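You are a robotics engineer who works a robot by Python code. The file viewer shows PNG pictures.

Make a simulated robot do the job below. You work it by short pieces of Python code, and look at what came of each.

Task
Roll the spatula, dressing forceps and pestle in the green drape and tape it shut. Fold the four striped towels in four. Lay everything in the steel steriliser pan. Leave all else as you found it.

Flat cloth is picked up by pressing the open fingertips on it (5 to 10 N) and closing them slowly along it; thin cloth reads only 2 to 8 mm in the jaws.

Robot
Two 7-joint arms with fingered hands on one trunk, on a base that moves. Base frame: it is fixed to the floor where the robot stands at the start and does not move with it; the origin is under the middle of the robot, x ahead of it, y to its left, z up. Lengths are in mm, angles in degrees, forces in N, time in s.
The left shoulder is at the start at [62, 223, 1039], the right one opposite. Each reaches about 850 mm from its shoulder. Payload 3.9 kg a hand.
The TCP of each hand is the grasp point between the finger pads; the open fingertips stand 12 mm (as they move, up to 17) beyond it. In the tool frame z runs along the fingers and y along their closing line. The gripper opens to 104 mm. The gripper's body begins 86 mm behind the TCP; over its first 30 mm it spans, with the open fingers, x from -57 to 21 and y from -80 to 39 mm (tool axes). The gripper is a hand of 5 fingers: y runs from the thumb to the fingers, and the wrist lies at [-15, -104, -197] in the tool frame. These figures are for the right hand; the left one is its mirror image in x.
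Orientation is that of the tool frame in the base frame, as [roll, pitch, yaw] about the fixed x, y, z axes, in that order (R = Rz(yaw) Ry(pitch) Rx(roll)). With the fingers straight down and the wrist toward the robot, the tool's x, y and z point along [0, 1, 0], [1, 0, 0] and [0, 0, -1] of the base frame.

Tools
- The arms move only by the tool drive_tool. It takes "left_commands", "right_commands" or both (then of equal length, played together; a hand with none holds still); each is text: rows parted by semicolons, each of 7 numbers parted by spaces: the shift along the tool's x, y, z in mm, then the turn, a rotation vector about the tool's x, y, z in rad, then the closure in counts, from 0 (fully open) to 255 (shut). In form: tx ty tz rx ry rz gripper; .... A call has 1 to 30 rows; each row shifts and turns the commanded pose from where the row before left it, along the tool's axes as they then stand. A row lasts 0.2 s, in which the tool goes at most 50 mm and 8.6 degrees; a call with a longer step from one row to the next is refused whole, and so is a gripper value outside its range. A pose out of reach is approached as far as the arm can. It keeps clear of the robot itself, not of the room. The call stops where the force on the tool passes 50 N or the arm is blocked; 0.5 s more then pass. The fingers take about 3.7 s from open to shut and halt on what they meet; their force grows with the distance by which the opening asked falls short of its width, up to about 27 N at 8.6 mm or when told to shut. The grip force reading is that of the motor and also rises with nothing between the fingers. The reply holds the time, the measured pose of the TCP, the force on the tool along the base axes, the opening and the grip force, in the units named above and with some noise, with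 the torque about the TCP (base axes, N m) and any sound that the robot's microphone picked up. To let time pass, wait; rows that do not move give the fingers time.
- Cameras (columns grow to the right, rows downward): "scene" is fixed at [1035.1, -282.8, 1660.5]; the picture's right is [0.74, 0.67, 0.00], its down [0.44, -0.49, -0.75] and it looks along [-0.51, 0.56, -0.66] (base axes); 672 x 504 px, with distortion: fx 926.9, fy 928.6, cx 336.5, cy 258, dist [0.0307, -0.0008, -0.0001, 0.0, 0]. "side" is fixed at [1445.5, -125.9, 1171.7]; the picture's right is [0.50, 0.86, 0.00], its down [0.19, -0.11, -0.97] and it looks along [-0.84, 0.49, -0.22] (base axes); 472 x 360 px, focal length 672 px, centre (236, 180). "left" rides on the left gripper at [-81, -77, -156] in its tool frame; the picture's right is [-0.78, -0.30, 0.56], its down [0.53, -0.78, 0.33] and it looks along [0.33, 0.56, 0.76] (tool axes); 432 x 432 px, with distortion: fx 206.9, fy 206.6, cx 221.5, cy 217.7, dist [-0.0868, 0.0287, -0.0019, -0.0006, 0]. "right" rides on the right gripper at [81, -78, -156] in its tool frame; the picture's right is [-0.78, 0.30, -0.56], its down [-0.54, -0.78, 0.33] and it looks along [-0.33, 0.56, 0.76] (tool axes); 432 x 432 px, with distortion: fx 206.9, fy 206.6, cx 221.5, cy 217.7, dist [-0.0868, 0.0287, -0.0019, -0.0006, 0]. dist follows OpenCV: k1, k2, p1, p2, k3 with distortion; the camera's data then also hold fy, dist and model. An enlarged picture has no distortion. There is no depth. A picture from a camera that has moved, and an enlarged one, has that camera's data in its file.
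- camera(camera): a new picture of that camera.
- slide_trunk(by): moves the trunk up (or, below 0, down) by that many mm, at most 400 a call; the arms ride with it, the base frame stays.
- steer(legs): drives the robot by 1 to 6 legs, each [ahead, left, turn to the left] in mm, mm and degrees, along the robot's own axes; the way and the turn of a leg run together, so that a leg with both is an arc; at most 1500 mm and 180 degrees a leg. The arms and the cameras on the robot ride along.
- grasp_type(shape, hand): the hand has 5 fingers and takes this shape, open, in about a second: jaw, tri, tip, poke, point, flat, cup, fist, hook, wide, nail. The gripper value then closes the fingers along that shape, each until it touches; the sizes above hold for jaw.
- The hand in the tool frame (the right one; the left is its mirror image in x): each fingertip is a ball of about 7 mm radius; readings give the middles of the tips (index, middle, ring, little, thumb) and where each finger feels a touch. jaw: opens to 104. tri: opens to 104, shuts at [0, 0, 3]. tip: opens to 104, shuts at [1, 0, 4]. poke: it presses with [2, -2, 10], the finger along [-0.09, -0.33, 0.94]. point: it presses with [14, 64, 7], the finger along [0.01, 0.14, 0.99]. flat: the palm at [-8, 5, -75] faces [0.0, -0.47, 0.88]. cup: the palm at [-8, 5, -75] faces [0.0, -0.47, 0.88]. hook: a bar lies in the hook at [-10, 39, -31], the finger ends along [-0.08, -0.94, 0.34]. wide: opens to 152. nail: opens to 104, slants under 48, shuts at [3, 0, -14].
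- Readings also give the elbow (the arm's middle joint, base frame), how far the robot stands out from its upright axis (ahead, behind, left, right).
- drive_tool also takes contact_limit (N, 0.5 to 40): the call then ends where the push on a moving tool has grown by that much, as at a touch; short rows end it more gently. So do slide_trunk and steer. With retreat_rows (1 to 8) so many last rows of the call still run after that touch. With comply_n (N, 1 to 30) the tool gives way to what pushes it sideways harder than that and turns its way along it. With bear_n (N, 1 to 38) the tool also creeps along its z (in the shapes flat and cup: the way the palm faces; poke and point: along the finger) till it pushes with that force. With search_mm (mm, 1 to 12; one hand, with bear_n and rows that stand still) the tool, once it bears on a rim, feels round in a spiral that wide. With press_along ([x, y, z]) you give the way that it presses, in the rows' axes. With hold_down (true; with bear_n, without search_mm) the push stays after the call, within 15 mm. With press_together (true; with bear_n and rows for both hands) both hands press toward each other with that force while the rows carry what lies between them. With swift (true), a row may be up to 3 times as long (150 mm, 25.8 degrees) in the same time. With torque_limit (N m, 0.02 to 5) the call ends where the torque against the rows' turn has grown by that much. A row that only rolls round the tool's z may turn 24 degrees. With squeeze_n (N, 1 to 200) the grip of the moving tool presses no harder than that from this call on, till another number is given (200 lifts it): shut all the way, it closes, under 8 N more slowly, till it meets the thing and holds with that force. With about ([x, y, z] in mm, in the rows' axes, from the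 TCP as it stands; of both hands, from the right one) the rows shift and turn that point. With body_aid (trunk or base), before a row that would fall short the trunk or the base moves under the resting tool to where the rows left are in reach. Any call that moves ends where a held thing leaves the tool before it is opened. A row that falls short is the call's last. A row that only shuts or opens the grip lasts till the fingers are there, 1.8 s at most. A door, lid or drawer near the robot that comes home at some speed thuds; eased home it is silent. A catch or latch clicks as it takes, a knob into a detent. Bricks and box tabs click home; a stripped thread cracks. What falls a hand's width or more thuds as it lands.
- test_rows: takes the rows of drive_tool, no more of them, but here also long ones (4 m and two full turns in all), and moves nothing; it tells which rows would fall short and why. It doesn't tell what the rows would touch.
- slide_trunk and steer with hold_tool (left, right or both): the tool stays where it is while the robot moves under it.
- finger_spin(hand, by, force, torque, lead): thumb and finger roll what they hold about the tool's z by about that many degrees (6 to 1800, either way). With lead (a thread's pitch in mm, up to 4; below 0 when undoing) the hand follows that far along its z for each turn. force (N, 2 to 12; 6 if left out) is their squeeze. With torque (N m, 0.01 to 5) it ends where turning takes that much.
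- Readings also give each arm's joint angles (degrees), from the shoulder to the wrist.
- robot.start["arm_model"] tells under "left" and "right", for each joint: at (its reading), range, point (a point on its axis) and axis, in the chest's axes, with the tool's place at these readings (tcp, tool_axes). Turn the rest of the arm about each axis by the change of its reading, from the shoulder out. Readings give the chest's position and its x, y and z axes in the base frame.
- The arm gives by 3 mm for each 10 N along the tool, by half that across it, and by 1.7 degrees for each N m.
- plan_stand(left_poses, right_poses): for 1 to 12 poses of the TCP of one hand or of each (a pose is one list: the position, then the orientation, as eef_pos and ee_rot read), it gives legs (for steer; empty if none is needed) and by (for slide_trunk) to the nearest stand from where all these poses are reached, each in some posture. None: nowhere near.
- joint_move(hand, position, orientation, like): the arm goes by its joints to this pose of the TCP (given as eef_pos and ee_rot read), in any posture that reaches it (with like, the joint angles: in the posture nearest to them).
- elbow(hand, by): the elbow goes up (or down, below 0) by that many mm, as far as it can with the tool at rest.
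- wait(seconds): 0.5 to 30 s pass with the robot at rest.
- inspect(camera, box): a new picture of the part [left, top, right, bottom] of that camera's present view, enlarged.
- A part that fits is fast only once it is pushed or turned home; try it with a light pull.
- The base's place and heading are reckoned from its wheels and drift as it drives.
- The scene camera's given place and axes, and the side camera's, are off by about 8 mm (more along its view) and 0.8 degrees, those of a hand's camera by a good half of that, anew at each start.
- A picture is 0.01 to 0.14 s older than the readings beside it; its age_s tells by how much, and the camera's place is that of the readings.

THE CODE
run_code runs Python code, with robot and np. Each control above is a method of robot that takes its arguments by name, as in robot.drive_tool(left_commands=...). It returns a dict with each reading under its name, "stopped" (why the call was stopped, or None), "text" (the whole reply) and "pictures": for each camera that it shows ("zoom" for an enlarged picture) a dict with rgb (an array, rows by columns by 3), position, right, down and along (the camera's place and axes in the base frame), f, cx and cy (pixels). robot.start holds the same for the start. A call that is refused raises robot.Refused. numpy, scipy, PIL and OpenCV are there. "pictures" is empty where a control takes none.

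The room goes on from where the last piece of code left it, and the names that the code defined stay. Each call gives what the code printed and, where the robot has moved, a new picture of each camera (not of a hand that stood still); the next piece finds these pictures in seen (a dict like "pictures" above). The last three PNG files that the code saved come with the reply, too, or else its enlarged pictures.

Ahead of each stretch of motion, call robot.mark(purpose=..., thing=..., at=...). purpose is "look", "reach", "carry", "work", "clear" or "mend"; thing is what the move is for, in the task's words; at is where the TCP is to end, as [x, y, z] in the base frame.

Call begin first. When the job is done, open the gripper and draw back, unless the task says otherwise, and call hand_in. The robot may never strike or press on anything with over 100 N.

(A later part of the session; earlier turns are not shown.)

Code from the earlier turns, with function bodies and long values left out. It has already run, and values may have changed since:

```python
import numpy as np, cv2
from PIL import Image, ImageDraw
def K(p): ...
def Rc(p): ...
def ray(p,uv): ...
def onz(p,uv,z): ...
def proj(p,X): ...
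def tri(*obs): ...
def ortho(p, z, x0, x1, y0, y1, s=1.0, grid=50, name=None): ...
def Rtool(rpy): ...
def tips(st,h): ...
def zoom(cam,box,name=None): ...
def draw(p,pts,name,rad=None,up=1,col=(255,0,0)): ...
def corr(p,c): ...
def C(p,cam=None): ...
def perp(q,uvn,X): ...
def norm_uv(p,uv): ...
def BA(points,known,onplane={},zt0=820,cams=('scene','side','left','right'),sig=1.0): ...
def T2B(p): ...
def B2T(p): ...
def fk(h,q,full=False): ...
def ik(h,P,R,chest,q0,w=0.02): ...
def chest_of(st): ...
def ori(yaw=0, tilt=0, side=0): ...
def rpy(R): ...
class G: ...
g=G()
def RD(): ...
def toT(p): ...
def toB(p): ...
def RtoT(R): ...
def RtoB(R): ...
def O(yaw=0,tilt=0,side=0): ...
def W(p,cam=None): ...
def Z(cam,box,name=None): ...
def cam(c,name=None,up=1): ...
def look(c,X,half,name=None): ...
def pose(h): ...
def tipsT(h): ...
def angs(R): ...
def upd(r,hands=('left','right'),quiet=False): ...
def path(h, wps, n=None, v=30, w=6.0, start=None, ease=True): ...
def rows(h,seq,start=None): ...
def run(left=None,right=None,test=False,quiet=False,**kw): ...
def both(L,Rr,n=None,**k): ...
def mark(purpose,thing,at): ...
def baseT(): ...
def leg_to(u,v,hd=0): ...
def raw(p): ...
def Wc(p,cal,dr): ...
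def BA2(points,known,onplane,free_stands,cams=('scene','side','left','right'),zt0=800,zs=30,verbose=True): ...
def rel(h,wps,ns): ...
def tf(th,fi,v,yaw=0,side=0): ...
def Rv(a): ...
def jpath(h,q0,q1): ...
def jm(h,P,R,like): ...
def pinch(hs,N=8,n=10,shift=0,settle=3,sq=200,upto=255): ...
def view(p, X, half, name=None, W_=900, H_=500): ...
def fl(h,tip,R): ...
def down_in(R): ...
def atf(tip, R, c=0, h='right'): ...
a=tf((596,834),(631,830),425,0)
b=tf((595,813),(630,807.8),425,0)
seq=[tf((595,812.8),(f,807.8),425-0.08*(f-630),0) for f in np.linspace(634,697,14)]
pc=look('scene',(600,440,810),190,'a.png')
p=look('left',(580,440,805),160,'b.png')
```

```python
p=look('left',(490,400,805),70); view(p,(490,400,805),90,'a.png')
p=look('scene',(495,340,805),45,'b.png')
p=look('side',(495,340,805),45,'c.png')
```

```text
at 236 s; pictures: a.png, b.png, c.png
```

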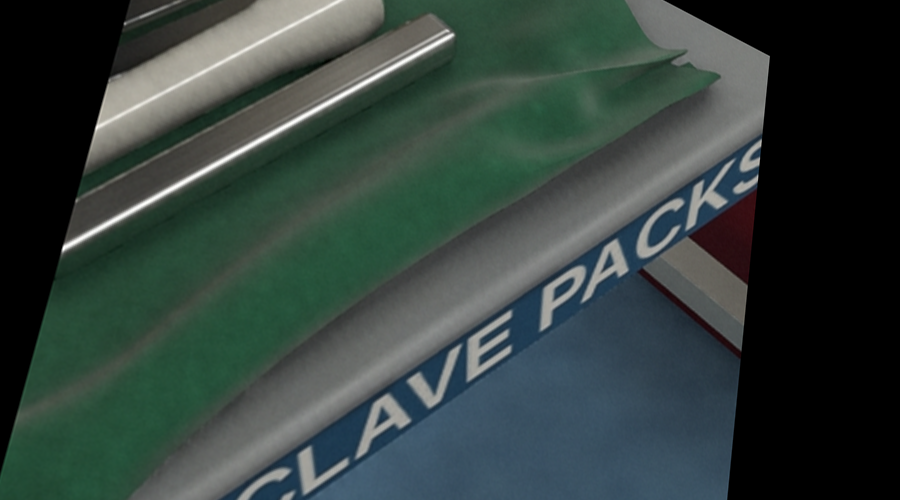

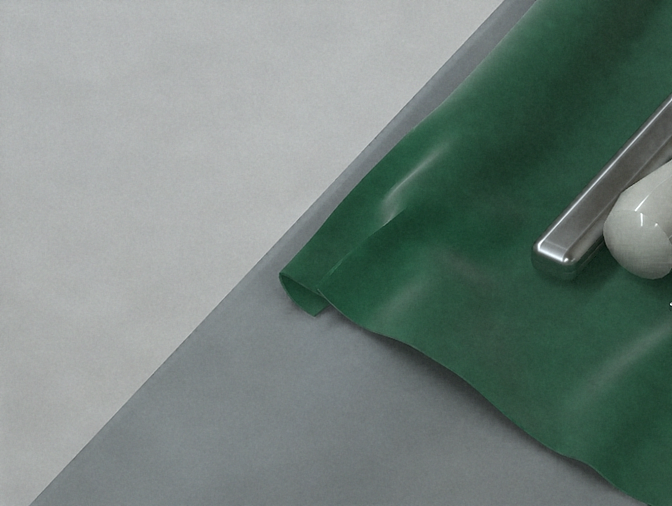

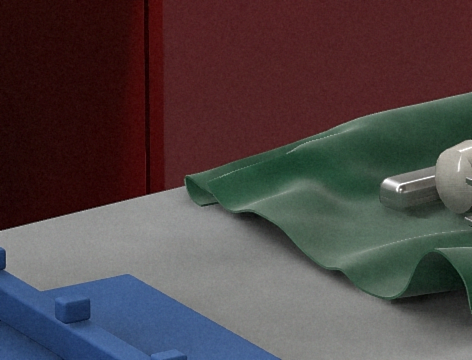

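```python
def atf(tip,R,c=0):   # pose that puts the line of the fingertips (at tool x=0) at tip
    s=118-0.408*c; return (np.array(tip,float)-R@np.array([0,s/2,3.7]),R,c)
def att(tip,R,c=0):
    s=118-0.408*c; return (np.array(tip,float)-R@np.array([0,-s/2,2.7]),R,c)
RL,RR=O(-5,48),O(5,48)
L=[atf((520,555,860),O(-8,25),60),atf((516,555,830),RL,80),atf((516,555,812),RL,80)]
Rr=[((630,410,850),O(0,0),50),atf((550,360,875),O(4,25),70),atf((516,350,835),RR,80),atf((516,350,812),RR,80)]
L2=[atf((490,555,809),RL,80),((470,555,812),O(-5,55),255),((510,555,870),O(-5,10)),((590,555,850),O(-5,-45)),((615,555,835),O(-5,-55))]
R2=[atf((490,350,809),RR,80),((470,350,812),O(5,55),255),((510,350,870),O(5,10)),((590,350,850),O(5,-45)),((615,350,835),O(5,-55))]
run(**both(L+L2,Rr+R2),test=True)
ch=chest_of(g.st)
for P,R,_ in [atf((490,350,809),RR,80),((615,350,835),O(5,-55),0)]:
    q,e,el=ik('right',toB(P),RtoB(R),ch,np.array(g.st['right_joint angles'])); print(q.round(),e,toT(el))
```

```text
51 rows: left hand would fall short: row 26 (row 26: the arm is stretched; short by 12.0 mm and 4.0 degrees; the last pose is in reach with the trunk moved by -100.0 mm; with body_aid the robot looks for a place from which the rows are in reach)
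right hand would fall short: row 26 (row 26: the arm is stretched; short by 17.0 mm and 5.0 degrees; the last pose is in reach with the trunk moved by -100.0 mm; with body_aid the robot looks for a place from which the rows are in reach)
left fingertips at the last pose, as now bent (base frame): [[545.0, 638.0, 786.0], [544.0, 655.0, 785.0], [546.0, 672.0, 786.0], [559.0, 688.0, 799.0], [478.0, 639.0, 882.0]]
right fingertips at the last pose, as now bent (base frame): [[569.0, 453.0, 788.0], [573.0, 436.0, 788.0], [581.0, 420.0, 790.0], [596.0, 410.0, 799.0], [515.0, 432.0, 873.0]]
[ 24.  36. -60. 134. -48. -68.  72.] 0.02203864394867379 [138.2  36.6 772.3]
[ 100.   -8.  -81.    7.   84. -104.   11.] 21.57861620990447 [ 390.1  279.1 1039. ]
at 238 s; pictures: scene, side
```

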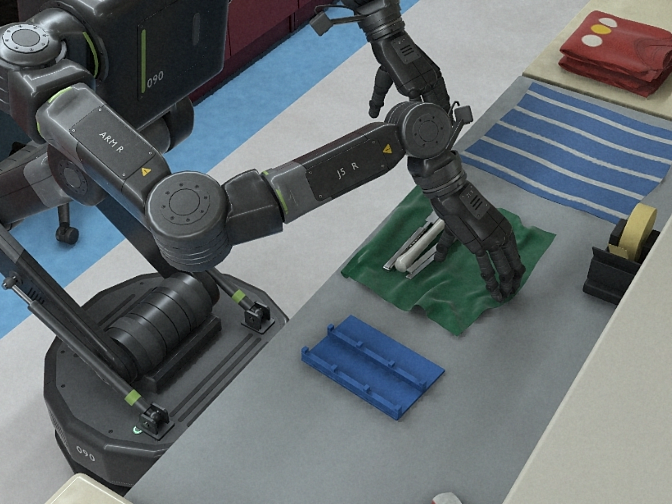

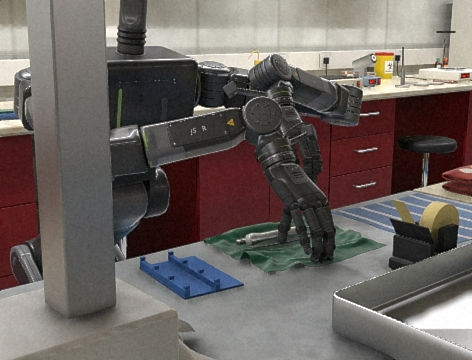

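```python
mark('reach','green drape',[470,350,812])
Rr=[((646,420,848),O(0,0),45),atf((555,360,880),O(4,25),70),atf((518,350,835),RR,80),atf((517,350,813),RR,80)]
L=[atf((515,560,885),O(-10,12),40),atf((517,556,865),O(-7,30),70),atf((517,555,835),RL,80),atf((517,555,813),RL,80)]
run(**both(L,Rr,n=18)); print(tipsT('left')[[0,1,2,4]],tipsT('right')[[0,1,2,4]])
Pl,Rl=pose('left');Pr,Rr_=pose('right')
dz=np.array([0,0,-5.])
ds=[0,0,0,.1,.25,.4,.55,.7,.85,.95,1]
run(left=[(Pl+dz*min(1,(i+1)/2)+d*np.array([-26,0,0]),Rl,80) for i,d in enumerate(ds)],right=[(Pr+dz*min(1,(i+1)/2)+d*np.array([-26,0,0]),Rr_,80) for i,d in enumerate(ds)])
print(tipsT('left')[[0,1,2,4]],tipsT('right')[[0,1,2,4]])
p=look('right',(475,400,800),110); view(p,(475,400,800),110,'a.png')
p=look('left',(475,500,800),110); view(p,(475,500,800),110,'b.png')
pc=look('scene',(560,440,810),190,'c.png')
```

```text
t 242.8 stopped: None
  left [486.  556.4 783.6] ang [-5.2 48.2 -0.2] F [ 0.3 -0.1  0.4] open 70.7 ff 0.2 q [56, 48, -90, 132, -41, -81, 93]
  right [485.5 346.1 781.8] ang [ 4.5 47.6  0.3] F [0.8 1.3 0.6] open 72.2 ff 0.0 q [61, 42, -96, 131, -38, -86, 94]
   left joints allow a turn about the tool's z of [110.0, -110.0]
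   right joints allow a turn about the tool's z of [100.0, -110.0]
[[517.2 547.  813.2]
 [518.3 564.4 813.7]
 [517.1 580.5 816.2]
 [459.1 559.3 749.2]] [[516.7 355.4 810.9]
 [518.3 336.9 810.8]
 [517.2 320.4 813.3]
 [458.4 343.8 747.8]]
t 245.4 stopped: None
  left [459.9 556.2 778.6] ang [-5.2 48.3 -0.2] F [ 0.7 -0.5  0. ] open 70.7 ff 0.1 q [53, 48, -92, 135, -45, -84, 93]
  right [459.2 346.1 778.3] ang [ 4.5 47.8  0.1] F [1.9 1.5 4.4] open 72.5 ff 0.0 q [59, 42, -98, 134, -42, -90, 93]
   left joints allow a turn about the tool's z of [120.0, -100.0]
   right joints allow a turn about the tool's z of [100.0, -120.0]
[[491.1 546.9 808.3]
 [492.2 564.2 808.7]
 [491.  580.3 811.2]
 [433.1 559.1 744.1]] [[490.3 355.4 807.5]
 [491.9 336.9 807.4]
 [490.7 320.4 810. ]
 [432.1 343.8 744.2]]
at 246 s; pictures: scene, right, left, side, a.png, b.png, c.png
```

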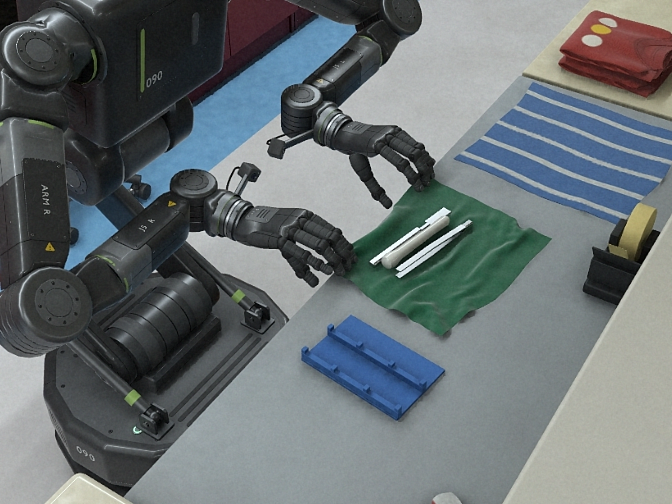

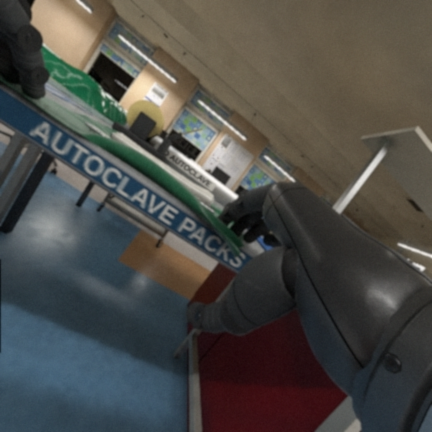

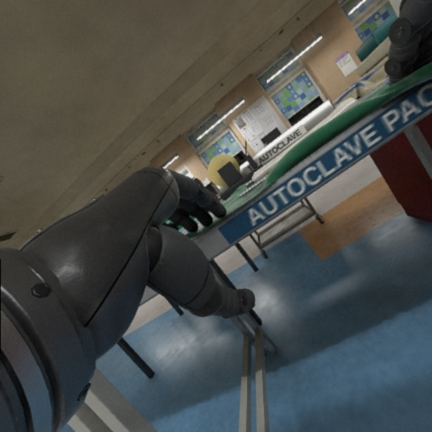

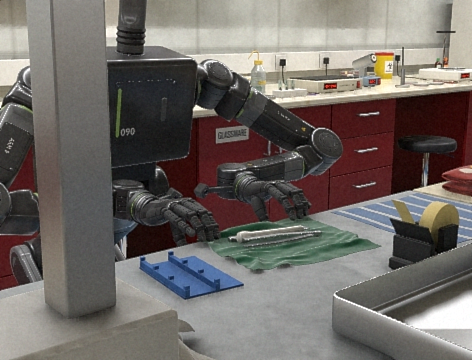

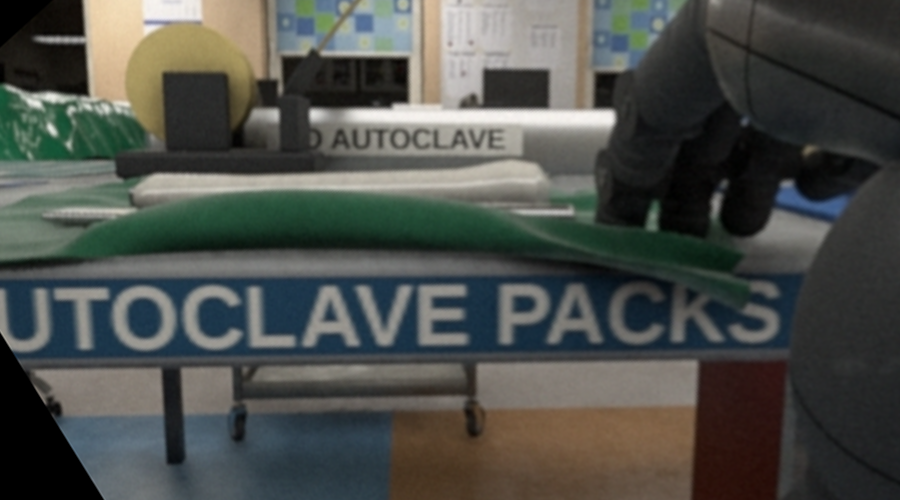

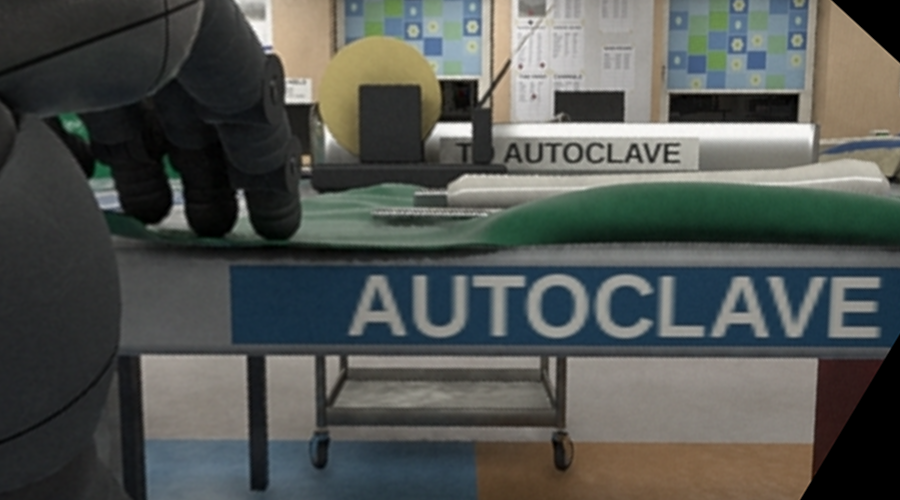

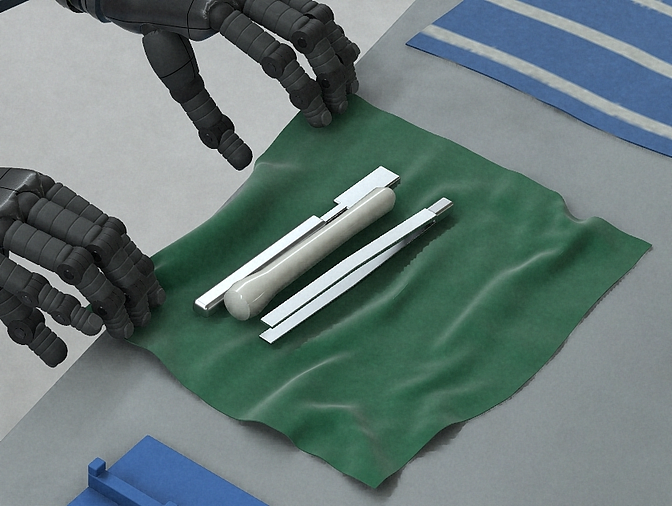

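```python
for h in('left','right'): print(h,pose(h)[0],angs(pose(h)[1]),g.grip[h])
pc=look('scene',(560,440,810),200); ortho(pc,802,420,730,270,610,3.1,20,'a.png')
p=look('scene',(480,550,805),55,'b.png')
p=look('right',(475,345,800),55); view(p,(475,345,800),55,'c.png')
```

```text
left [459.9 556.2 778.6] [-5.2 48.3 -0.2] 80
right [459.2 346.1 778.3] [ 4.5 47.8  0.1] 80
at 246 s; pictures: a.png, b.png, c.png
```

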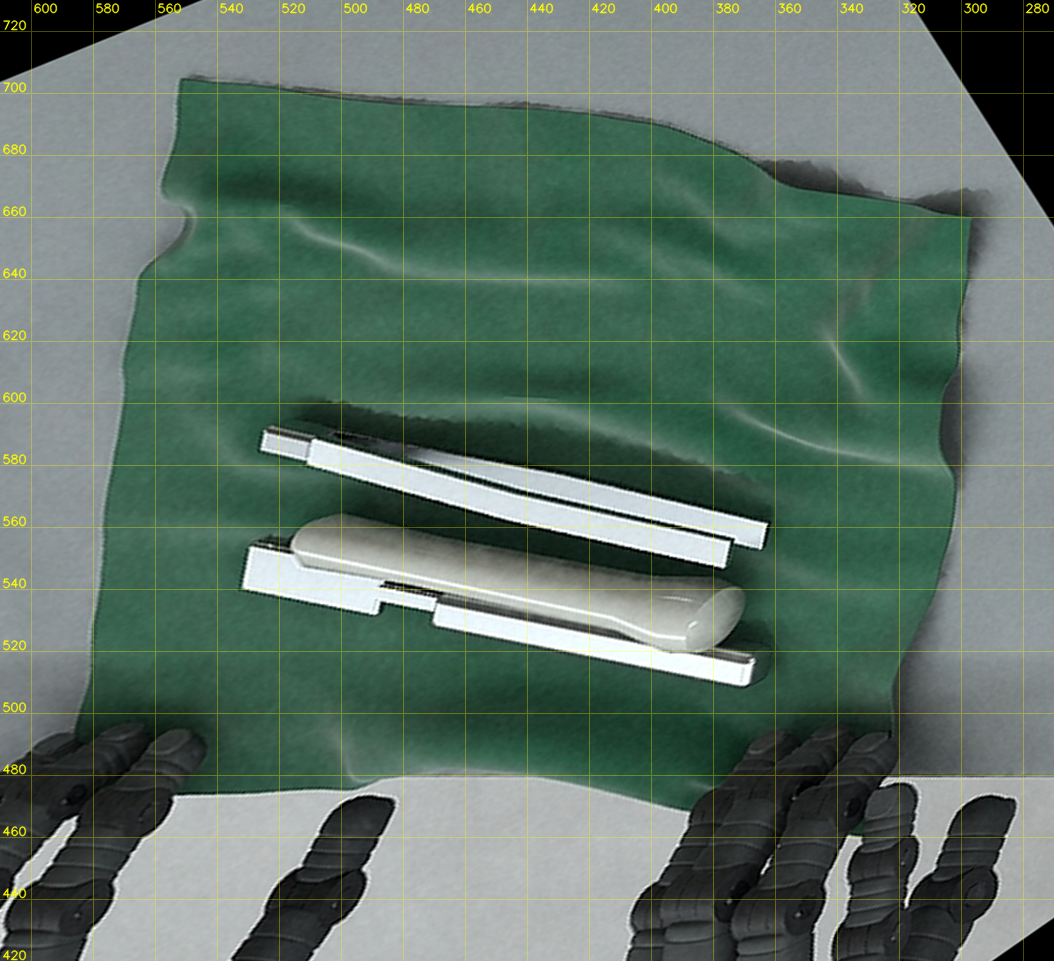

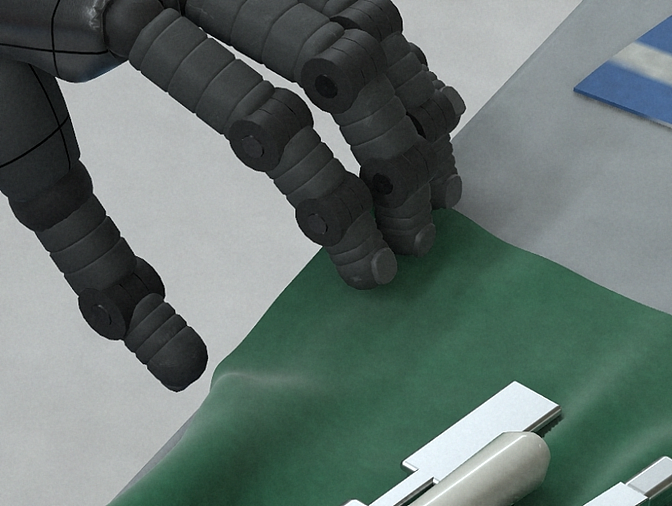

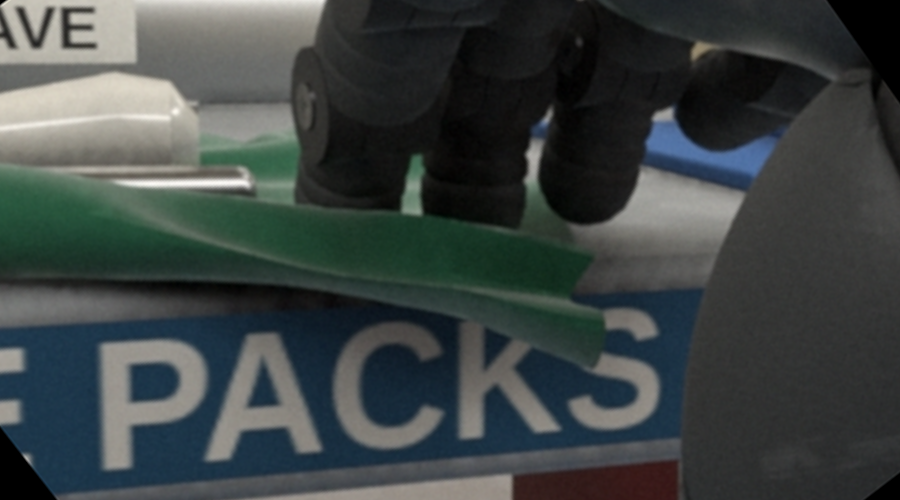

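```python
for h in ('left','right'):
    P,R=pose(h); print(h,np.round(P,1),np.round(angs(R),1),g.grip[h]); print(np.round(tipsT(h),1))
import os
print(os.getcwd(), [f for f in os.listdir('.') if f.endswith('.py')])
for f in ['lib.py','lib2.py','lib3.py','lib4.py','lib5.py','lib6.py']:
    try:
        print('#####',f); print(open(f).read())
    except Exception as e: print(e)
```

```text
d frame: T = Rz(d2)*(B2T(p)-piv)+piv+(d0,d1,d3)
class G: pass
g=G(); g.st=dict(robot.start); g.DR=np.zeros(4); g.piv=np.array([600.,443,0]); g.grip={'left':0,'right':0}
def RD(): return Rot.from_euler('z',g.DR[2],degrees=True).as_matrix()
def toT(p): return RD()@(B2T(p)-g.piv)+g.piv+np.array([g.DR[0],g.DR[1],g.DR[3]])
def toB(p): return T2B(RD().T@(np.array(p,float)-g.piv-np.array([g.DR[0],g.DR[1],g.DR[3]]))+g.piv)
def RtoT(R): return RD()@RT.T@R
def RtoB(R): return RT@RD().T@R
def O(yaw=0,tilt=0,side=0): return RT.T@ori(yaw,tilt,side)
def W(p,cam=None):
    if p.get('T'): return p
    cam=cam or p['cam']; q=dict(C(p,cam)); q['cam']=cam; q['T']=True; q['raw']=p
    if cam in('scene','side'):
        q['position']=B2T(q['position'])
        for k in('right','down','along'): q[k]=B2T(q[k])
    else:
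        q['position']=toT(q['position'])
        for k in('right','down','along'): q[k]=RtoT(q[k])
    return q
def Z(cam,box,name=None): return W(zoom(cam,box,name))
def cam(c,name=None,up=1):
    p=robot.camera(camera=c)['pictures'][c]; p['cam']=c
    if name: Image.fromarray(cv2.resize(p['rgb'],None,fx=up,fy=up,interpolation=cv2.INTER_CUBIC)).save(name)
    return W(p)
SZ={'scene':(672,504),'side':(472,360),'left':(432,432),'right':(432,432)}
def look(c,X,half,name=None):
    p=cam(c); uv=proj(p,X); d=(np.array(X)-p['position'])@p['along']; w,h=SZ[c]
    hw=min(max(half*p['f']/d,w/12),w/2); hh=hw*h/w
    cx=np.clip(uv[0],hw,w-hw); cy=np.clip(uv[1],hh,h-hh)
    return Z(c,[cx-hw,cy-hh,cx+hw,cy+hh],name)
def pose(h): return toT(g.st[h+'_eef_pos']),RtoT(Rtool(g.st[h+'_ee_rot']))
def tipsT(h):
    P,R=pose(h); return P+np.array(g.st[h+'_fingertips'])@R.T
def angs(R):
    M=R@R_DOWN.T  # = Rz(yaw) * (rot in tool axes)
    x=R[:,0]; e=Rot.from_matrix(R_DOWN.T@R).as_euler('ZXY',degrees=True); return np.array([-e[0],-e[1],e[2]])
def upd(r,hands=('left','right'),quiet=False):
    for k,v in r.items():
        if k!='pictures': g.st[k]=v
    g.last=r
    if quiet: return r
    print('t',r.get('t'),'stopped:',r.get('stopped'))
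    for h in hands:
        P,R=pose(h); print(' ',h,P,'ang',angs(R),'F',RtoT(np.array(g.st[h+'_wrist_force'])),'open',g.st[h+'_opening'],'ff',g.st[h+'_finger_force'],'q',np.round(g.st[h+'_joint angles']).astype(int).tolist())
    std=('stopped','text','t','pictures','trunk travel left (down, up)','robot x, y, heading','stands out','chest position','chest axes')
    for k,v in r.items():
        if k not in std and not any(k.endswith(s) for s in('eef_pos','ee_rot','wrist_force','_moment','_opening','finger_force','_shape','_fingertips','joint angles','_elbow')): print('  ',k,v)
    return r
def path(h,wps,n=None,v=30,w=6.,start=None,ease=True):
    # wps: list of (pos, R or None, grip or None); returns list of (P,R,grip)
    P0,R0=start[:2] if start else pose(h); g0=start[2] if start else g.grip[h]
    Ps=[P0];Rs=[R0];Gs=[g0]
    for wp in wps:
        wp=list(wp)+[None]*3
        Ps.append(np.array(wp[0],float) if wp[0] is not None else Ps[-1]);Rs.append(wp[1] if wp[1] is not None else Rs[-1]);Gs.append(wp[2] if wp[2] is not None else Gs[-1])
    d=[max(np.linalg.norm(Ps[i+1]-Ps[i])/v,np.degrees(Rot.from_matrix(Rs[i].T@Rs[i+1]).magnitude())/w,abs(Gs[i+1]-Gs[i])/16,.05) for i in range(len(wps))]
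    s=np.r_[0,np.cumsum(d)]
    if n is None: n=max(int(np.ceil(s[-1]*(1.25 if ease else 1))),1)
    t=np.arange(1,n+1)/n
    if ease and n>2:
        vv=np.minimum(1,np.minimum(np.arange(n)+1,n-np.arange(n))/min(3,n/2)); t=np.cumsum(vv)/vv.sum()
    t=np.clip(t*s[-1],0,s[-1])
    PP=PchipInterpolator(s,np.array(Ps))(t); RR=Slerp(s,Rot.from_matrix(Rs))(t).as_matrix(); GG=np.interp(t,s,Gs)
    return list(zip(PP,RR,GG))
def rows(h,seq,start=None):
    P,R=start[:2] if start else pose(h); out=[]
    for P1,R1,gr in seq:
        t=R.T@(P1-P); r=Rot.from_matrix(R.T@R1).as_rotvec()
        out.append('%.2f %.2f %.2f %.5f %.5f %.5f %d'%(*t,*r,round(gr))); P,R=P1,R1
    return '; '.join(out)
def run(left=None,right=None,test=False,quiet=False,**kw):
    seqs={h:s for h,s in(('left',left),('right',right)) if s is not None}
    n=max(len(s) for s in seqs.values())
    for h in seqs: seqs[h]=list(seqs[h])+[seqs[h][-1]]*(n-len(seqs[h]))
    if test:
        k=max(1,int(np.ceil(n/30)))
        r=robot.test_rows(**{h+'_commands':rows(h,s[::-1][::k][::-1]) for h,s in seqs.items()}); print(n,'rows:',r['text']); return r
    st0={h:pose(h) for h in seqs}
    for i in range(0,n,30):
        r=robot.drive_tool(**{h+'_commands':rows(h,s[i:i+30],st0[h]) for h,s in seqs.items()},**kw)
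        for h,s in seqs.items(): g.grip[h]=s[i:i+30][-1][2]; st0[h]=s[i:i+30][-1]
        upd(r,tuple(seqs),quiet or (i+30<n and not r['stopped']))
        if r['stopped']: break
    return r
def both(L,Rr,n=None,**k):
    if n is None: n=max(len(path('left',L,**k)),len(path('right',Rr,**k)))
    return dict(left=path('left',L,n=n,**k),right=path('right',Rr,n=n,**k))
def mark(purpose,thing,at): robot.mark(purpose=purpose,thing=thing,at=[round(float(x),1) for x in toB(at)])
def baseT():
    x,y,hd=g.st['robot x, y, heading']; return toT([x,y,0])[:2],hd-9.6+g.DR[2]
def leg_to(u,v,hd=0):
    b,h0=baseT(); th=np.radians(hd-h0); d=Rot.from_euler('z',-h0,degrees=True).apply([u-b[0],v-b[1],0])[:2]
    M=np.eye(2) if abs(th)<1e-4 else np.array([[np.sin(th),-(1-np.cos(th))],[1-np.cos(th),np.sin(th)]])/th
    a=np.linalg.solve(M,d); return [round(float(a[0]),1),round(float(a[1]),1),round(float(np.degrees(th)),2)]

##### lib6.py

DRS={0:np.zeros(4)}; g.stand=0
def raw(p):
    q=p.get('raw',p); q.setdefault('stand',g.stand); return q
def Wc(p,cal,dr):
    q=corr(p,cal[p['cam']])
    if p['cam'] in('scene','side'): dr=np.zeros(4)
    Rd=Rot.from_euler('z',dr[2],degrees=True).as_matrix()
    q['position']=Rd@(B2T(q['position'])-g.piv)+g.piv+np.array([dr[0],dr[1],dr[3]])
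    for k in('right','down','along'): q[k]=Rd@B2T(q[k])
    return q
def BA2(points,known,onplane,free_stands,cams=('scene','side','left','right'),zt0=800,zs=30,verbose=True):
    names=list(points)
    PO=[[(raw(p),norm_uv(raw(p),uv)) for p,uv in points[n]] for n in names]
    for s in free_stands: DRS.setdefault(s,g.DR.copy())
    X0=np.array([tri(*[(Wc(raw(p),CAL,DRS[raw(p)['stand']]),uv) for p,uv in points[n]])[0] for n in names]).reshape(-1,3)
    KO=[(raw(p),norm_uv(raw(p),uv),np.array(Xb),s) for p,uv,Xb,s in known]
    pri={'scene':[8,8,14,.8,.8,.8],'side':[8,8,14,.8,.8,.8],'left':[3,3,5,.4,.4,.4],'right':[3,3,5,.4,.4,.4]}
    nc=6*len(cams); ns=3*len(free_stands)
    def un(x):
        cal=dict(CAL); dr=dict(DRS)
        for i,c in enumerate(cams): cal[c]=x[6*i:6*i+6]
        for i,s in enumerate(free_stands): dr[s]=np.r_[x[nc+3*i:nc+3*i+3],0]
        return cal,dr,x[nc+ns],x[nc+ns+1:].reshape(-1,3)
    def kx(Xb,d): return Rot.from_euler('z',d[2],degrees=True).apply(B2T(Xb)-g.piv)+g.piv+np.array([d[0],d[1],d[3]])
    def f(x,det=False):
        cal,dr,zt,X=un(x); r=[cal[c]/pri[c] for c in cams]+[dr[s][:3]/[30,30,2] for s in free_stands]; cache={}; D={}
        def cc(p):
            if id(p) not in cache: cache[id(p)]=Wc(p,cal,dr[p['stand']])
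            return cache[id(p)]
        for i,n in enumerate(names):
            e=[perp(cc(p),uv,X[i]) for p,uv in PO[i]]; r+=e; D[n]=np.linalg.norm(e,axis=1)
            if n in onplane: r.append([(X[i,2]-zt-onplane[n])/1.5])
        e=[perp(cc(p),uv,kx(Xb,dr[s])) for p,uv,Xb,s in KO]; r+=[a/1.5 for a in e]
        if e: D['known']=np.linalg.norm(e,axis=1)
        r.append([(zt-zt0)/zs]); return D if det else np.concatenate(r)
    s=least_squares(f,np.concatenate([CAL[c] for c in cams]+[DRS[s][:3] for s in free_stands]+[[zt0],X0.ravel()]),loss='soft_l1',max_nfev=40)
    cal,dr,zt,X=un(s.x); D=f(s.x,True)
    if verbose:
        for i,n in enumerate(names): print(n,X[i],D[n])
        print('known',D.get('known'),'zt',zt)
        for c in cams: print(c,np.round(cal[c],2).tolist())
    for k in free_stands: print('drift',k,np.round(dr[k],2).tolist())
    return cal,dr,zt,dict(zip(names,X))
at 246 s; pictures: none, as the robot has not moved
```

```python
for h in ('left','right'):
    P,R=pose(h); print(h,np.round(P,1),np.round(angs(R),1),g.grip[h]); print(np.round(tipsT(h),1))
import inspect as _i
ps=cam('scene','s0.png',2)
p1=look('scene',(580,440,805),230,'a.png')
p2=look('side',(560,440,815),230,'b.png')
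ortho(p1,803,430,800,240,640,2.5,50,'c.png')
```

```text
left [459.9 556.2 778.6] [-5.2 48.3 -0.2] 80
[[491.1 546.9 808.3]
 [492.2 564.2 808.7]
 [491.  580.3 811.2]
 [484.1 597.8 820.1]
 [433.1 559.1 744.1]]
right [459.2 346.1 778.3] [ 4.5 47.8  0.1] 80
[[490.3 355.4 807.5]
 [491.9 336.9 807.4]
 [490.7 320.4 810. ]
 [481.8 305.5 819.7]
 [432.1 343.8 744.2]]
at 246 s; pictures: a.png, b.png, c.png
```

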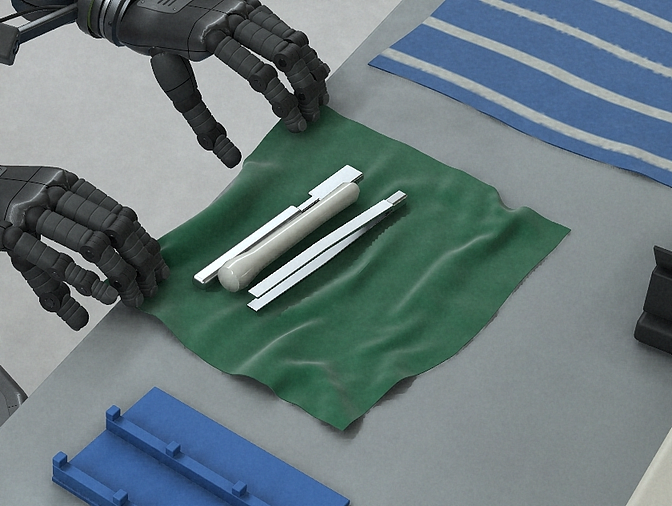

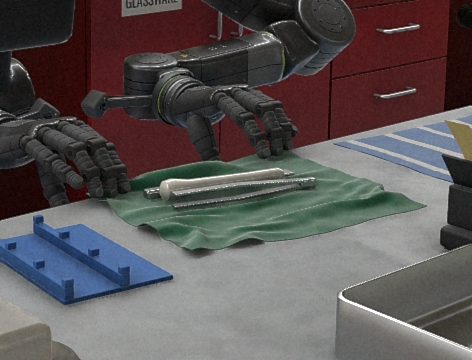

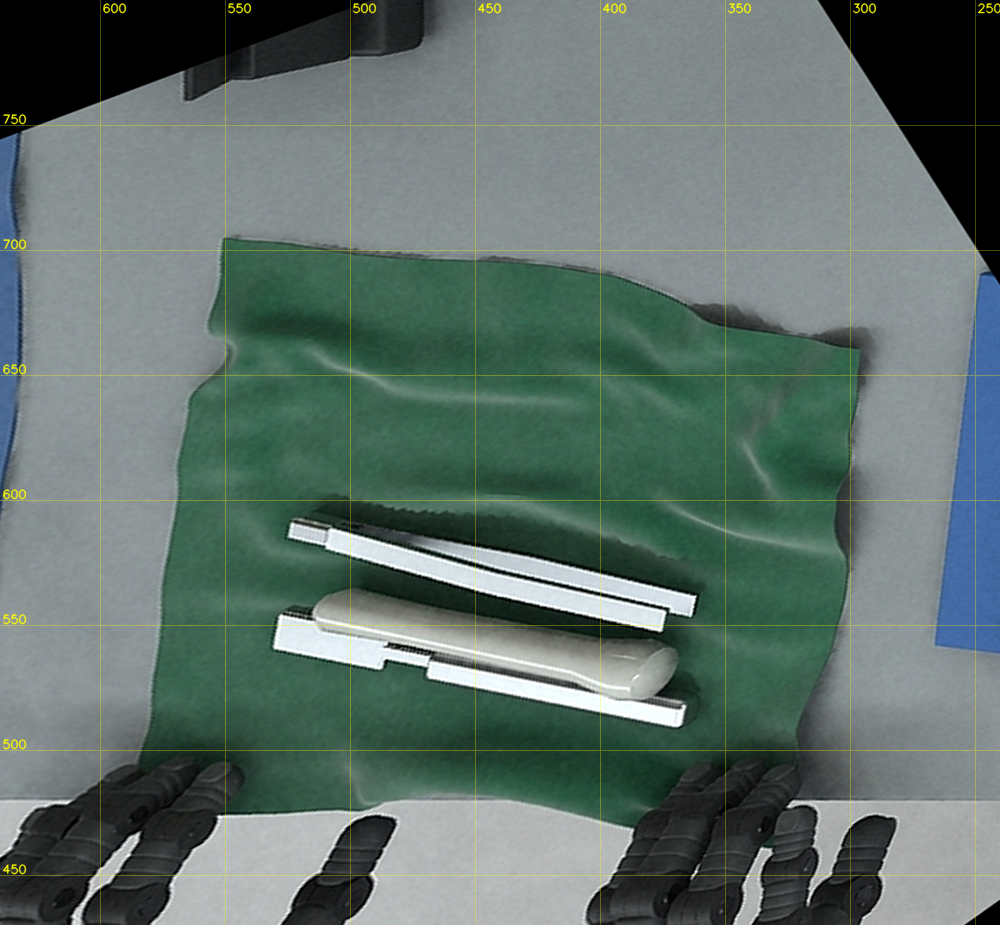

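```python
pl=cam('left','a.png',2); pr=cam('right','b.png',2)
```

```text
at 246 s; pictures: a.png, b.png
```

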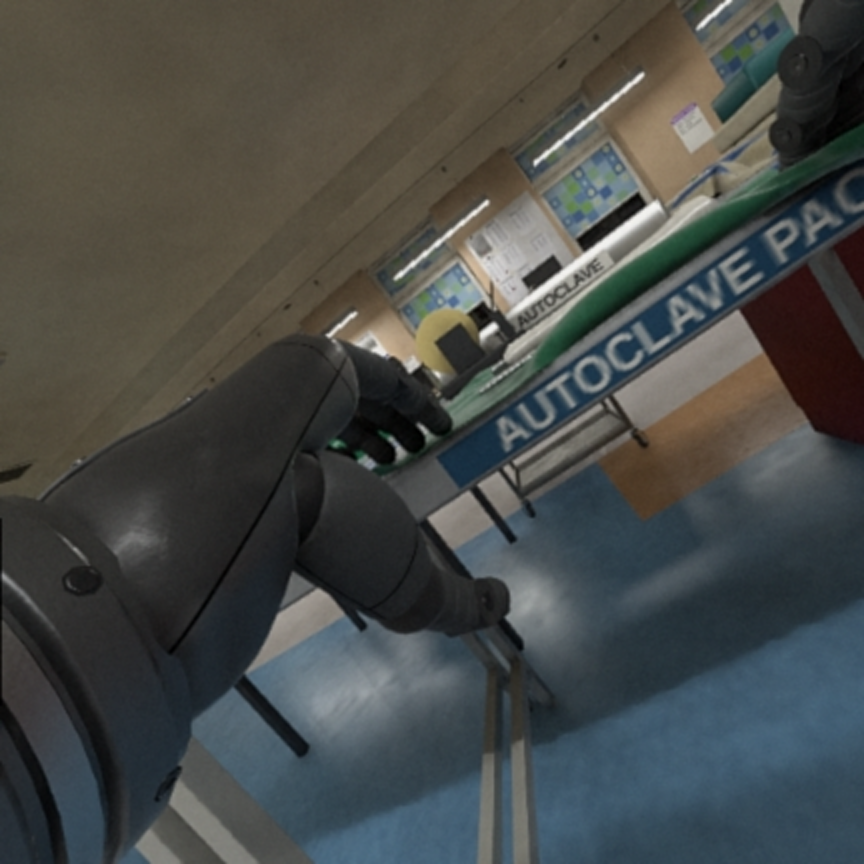

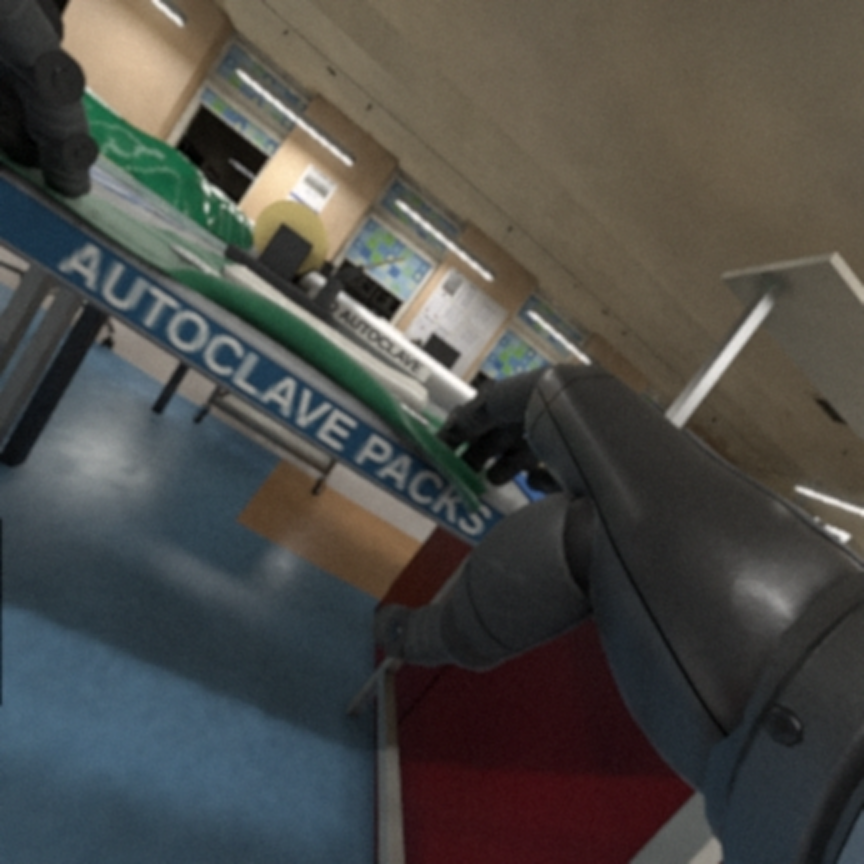

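```python
h='left'; P,R=pose(h)
mark('work','green drape',P+[1,0,-1.5])
s=rel(h,[[(P+[10,0,7],R,80),(P+[26,0,5],R,80)],(P+[27,0,-1],R,80)],[3,2])
run(left=s,quiet=True)
P1,R1=pose(h); print(P1,RtoT(np.array(g.st['left_wrist_force'])))
s=[(P1,R,80)]*3+path(h,[(P1+[-25,0,0],R,80)],n=7)
run(left=s,bear_n=3.5,press_along=down_in(R))
print(tipsT(h))
p1=look('scene',(580,440,805),230,'a.png')
ortho(p1,803,430,800,240,640,2.5,50,'c.png')
p2=look('left',(475,500,800),120,'b.png')
```

```text
[487.1 556.2 778.5] [ 0.3 -0.4  0.6]
t 249.5 stopped: None
  left [462.9 556.  777.5] ang [-5.3 48.7 -0.2] F [ 1.4 -0.6  4.8] open 70.8 ff 0.0 q [53, 48, -92, 134, -45, -84, 93]
   left joints allow a turn about the tool's z of [120.0, -100.0]
[[493.9 546.6 807.4]
 [495.  563.9 807.8]
 [493.8 580.  810.3]
 [486.9 597.5 819.2]
 [436.3 558.8 742.8]]
at 249 s; pictures: scene, left, side, a.png, c.png, b.png
```

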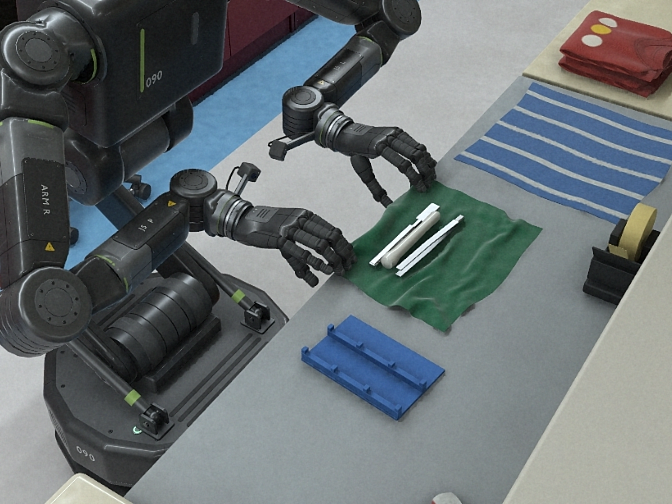

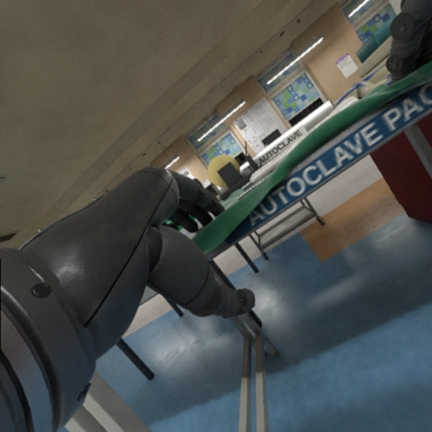

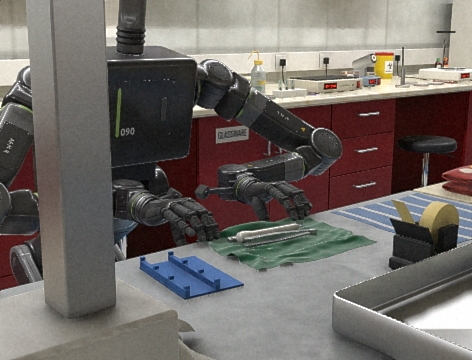

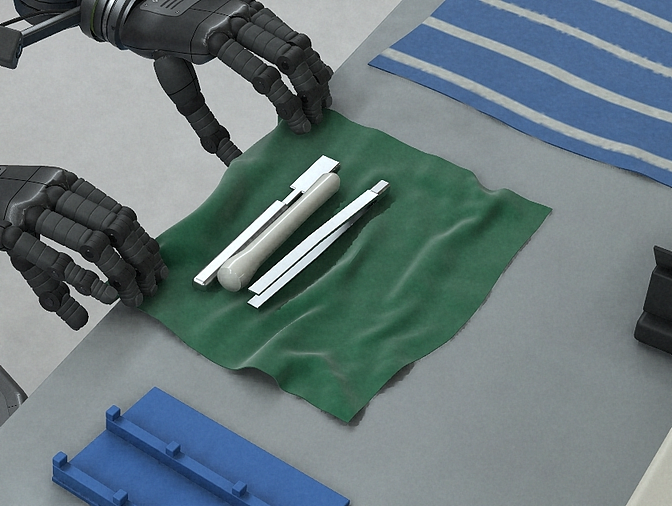

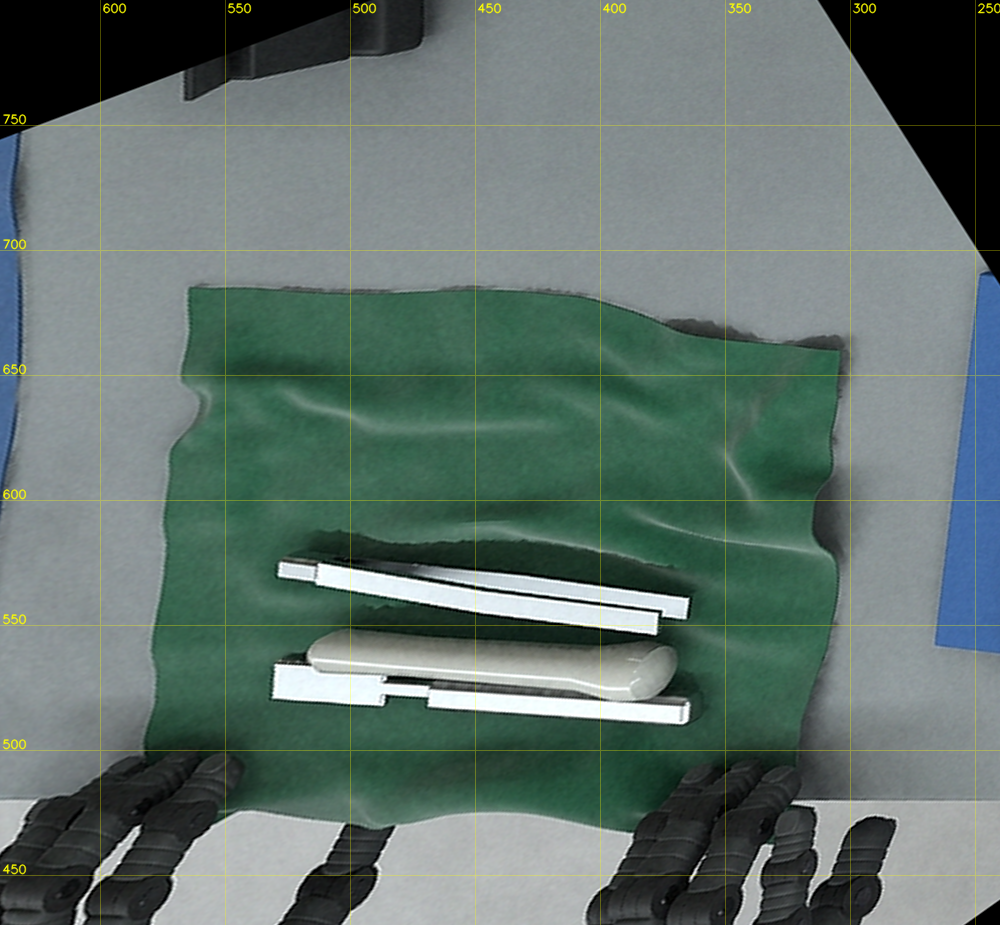

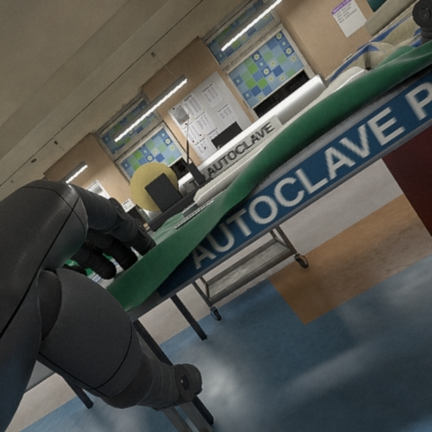

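```python
pl=look('left',(472,540,792),50)
pl2=look('right',(472,540,792),70)
pr=look('right',(470,360,792),50)
pr2=look('left',(470,360,792),70)
def br(im,gam=0.6): return (255*(im/255.)**gam).astype(np.uint8)
def sheet(ims,name,h=500):
    o=[cv2.resize(i,(int(i.shape[1]*h/i.shape[0]),h),interpolation=cv2.INTER_CUBIC) for i in ims]
    Image.fromarray(np.hstack(o)).save(name)
def ann(p,pts,col=(255,0,0),up=2,rad=None,gam=0.6):
    im=cv2.resize(br(p['rgb'],gam),None,fx=up,fy=up,interpolation=cv2.INTER_CUBIC).copy()
    for X in pts:
        d=(np.array(X)-p['position'])@p['along']
        if d<1: continue
        uv=(proj(p,X)+.5)*up-.5; r=2 if rad is None else rad*p['f']/d*up
        if abs(uv).max()<1e4: cv2.circle(im,(int(uv[0]*16),int(uv[1]*16)),int(r*16),col,1,cv2.LINE_AA,4)
    return im
E=[(481,v,z) for v in range(300,600,10) for z in (800,780)]
sheet([ann(pl,E),ann(pl2,E)],'a.png',700); sheet([ann(pr,E),ann(pr2,E)],'b.png',700)
print(pl['position'],pr['position'])
```

```text
[287.9 496.2 818.8] [291.2 410.4 826.5]
at 249 s; pictures: a.png, b.png
```

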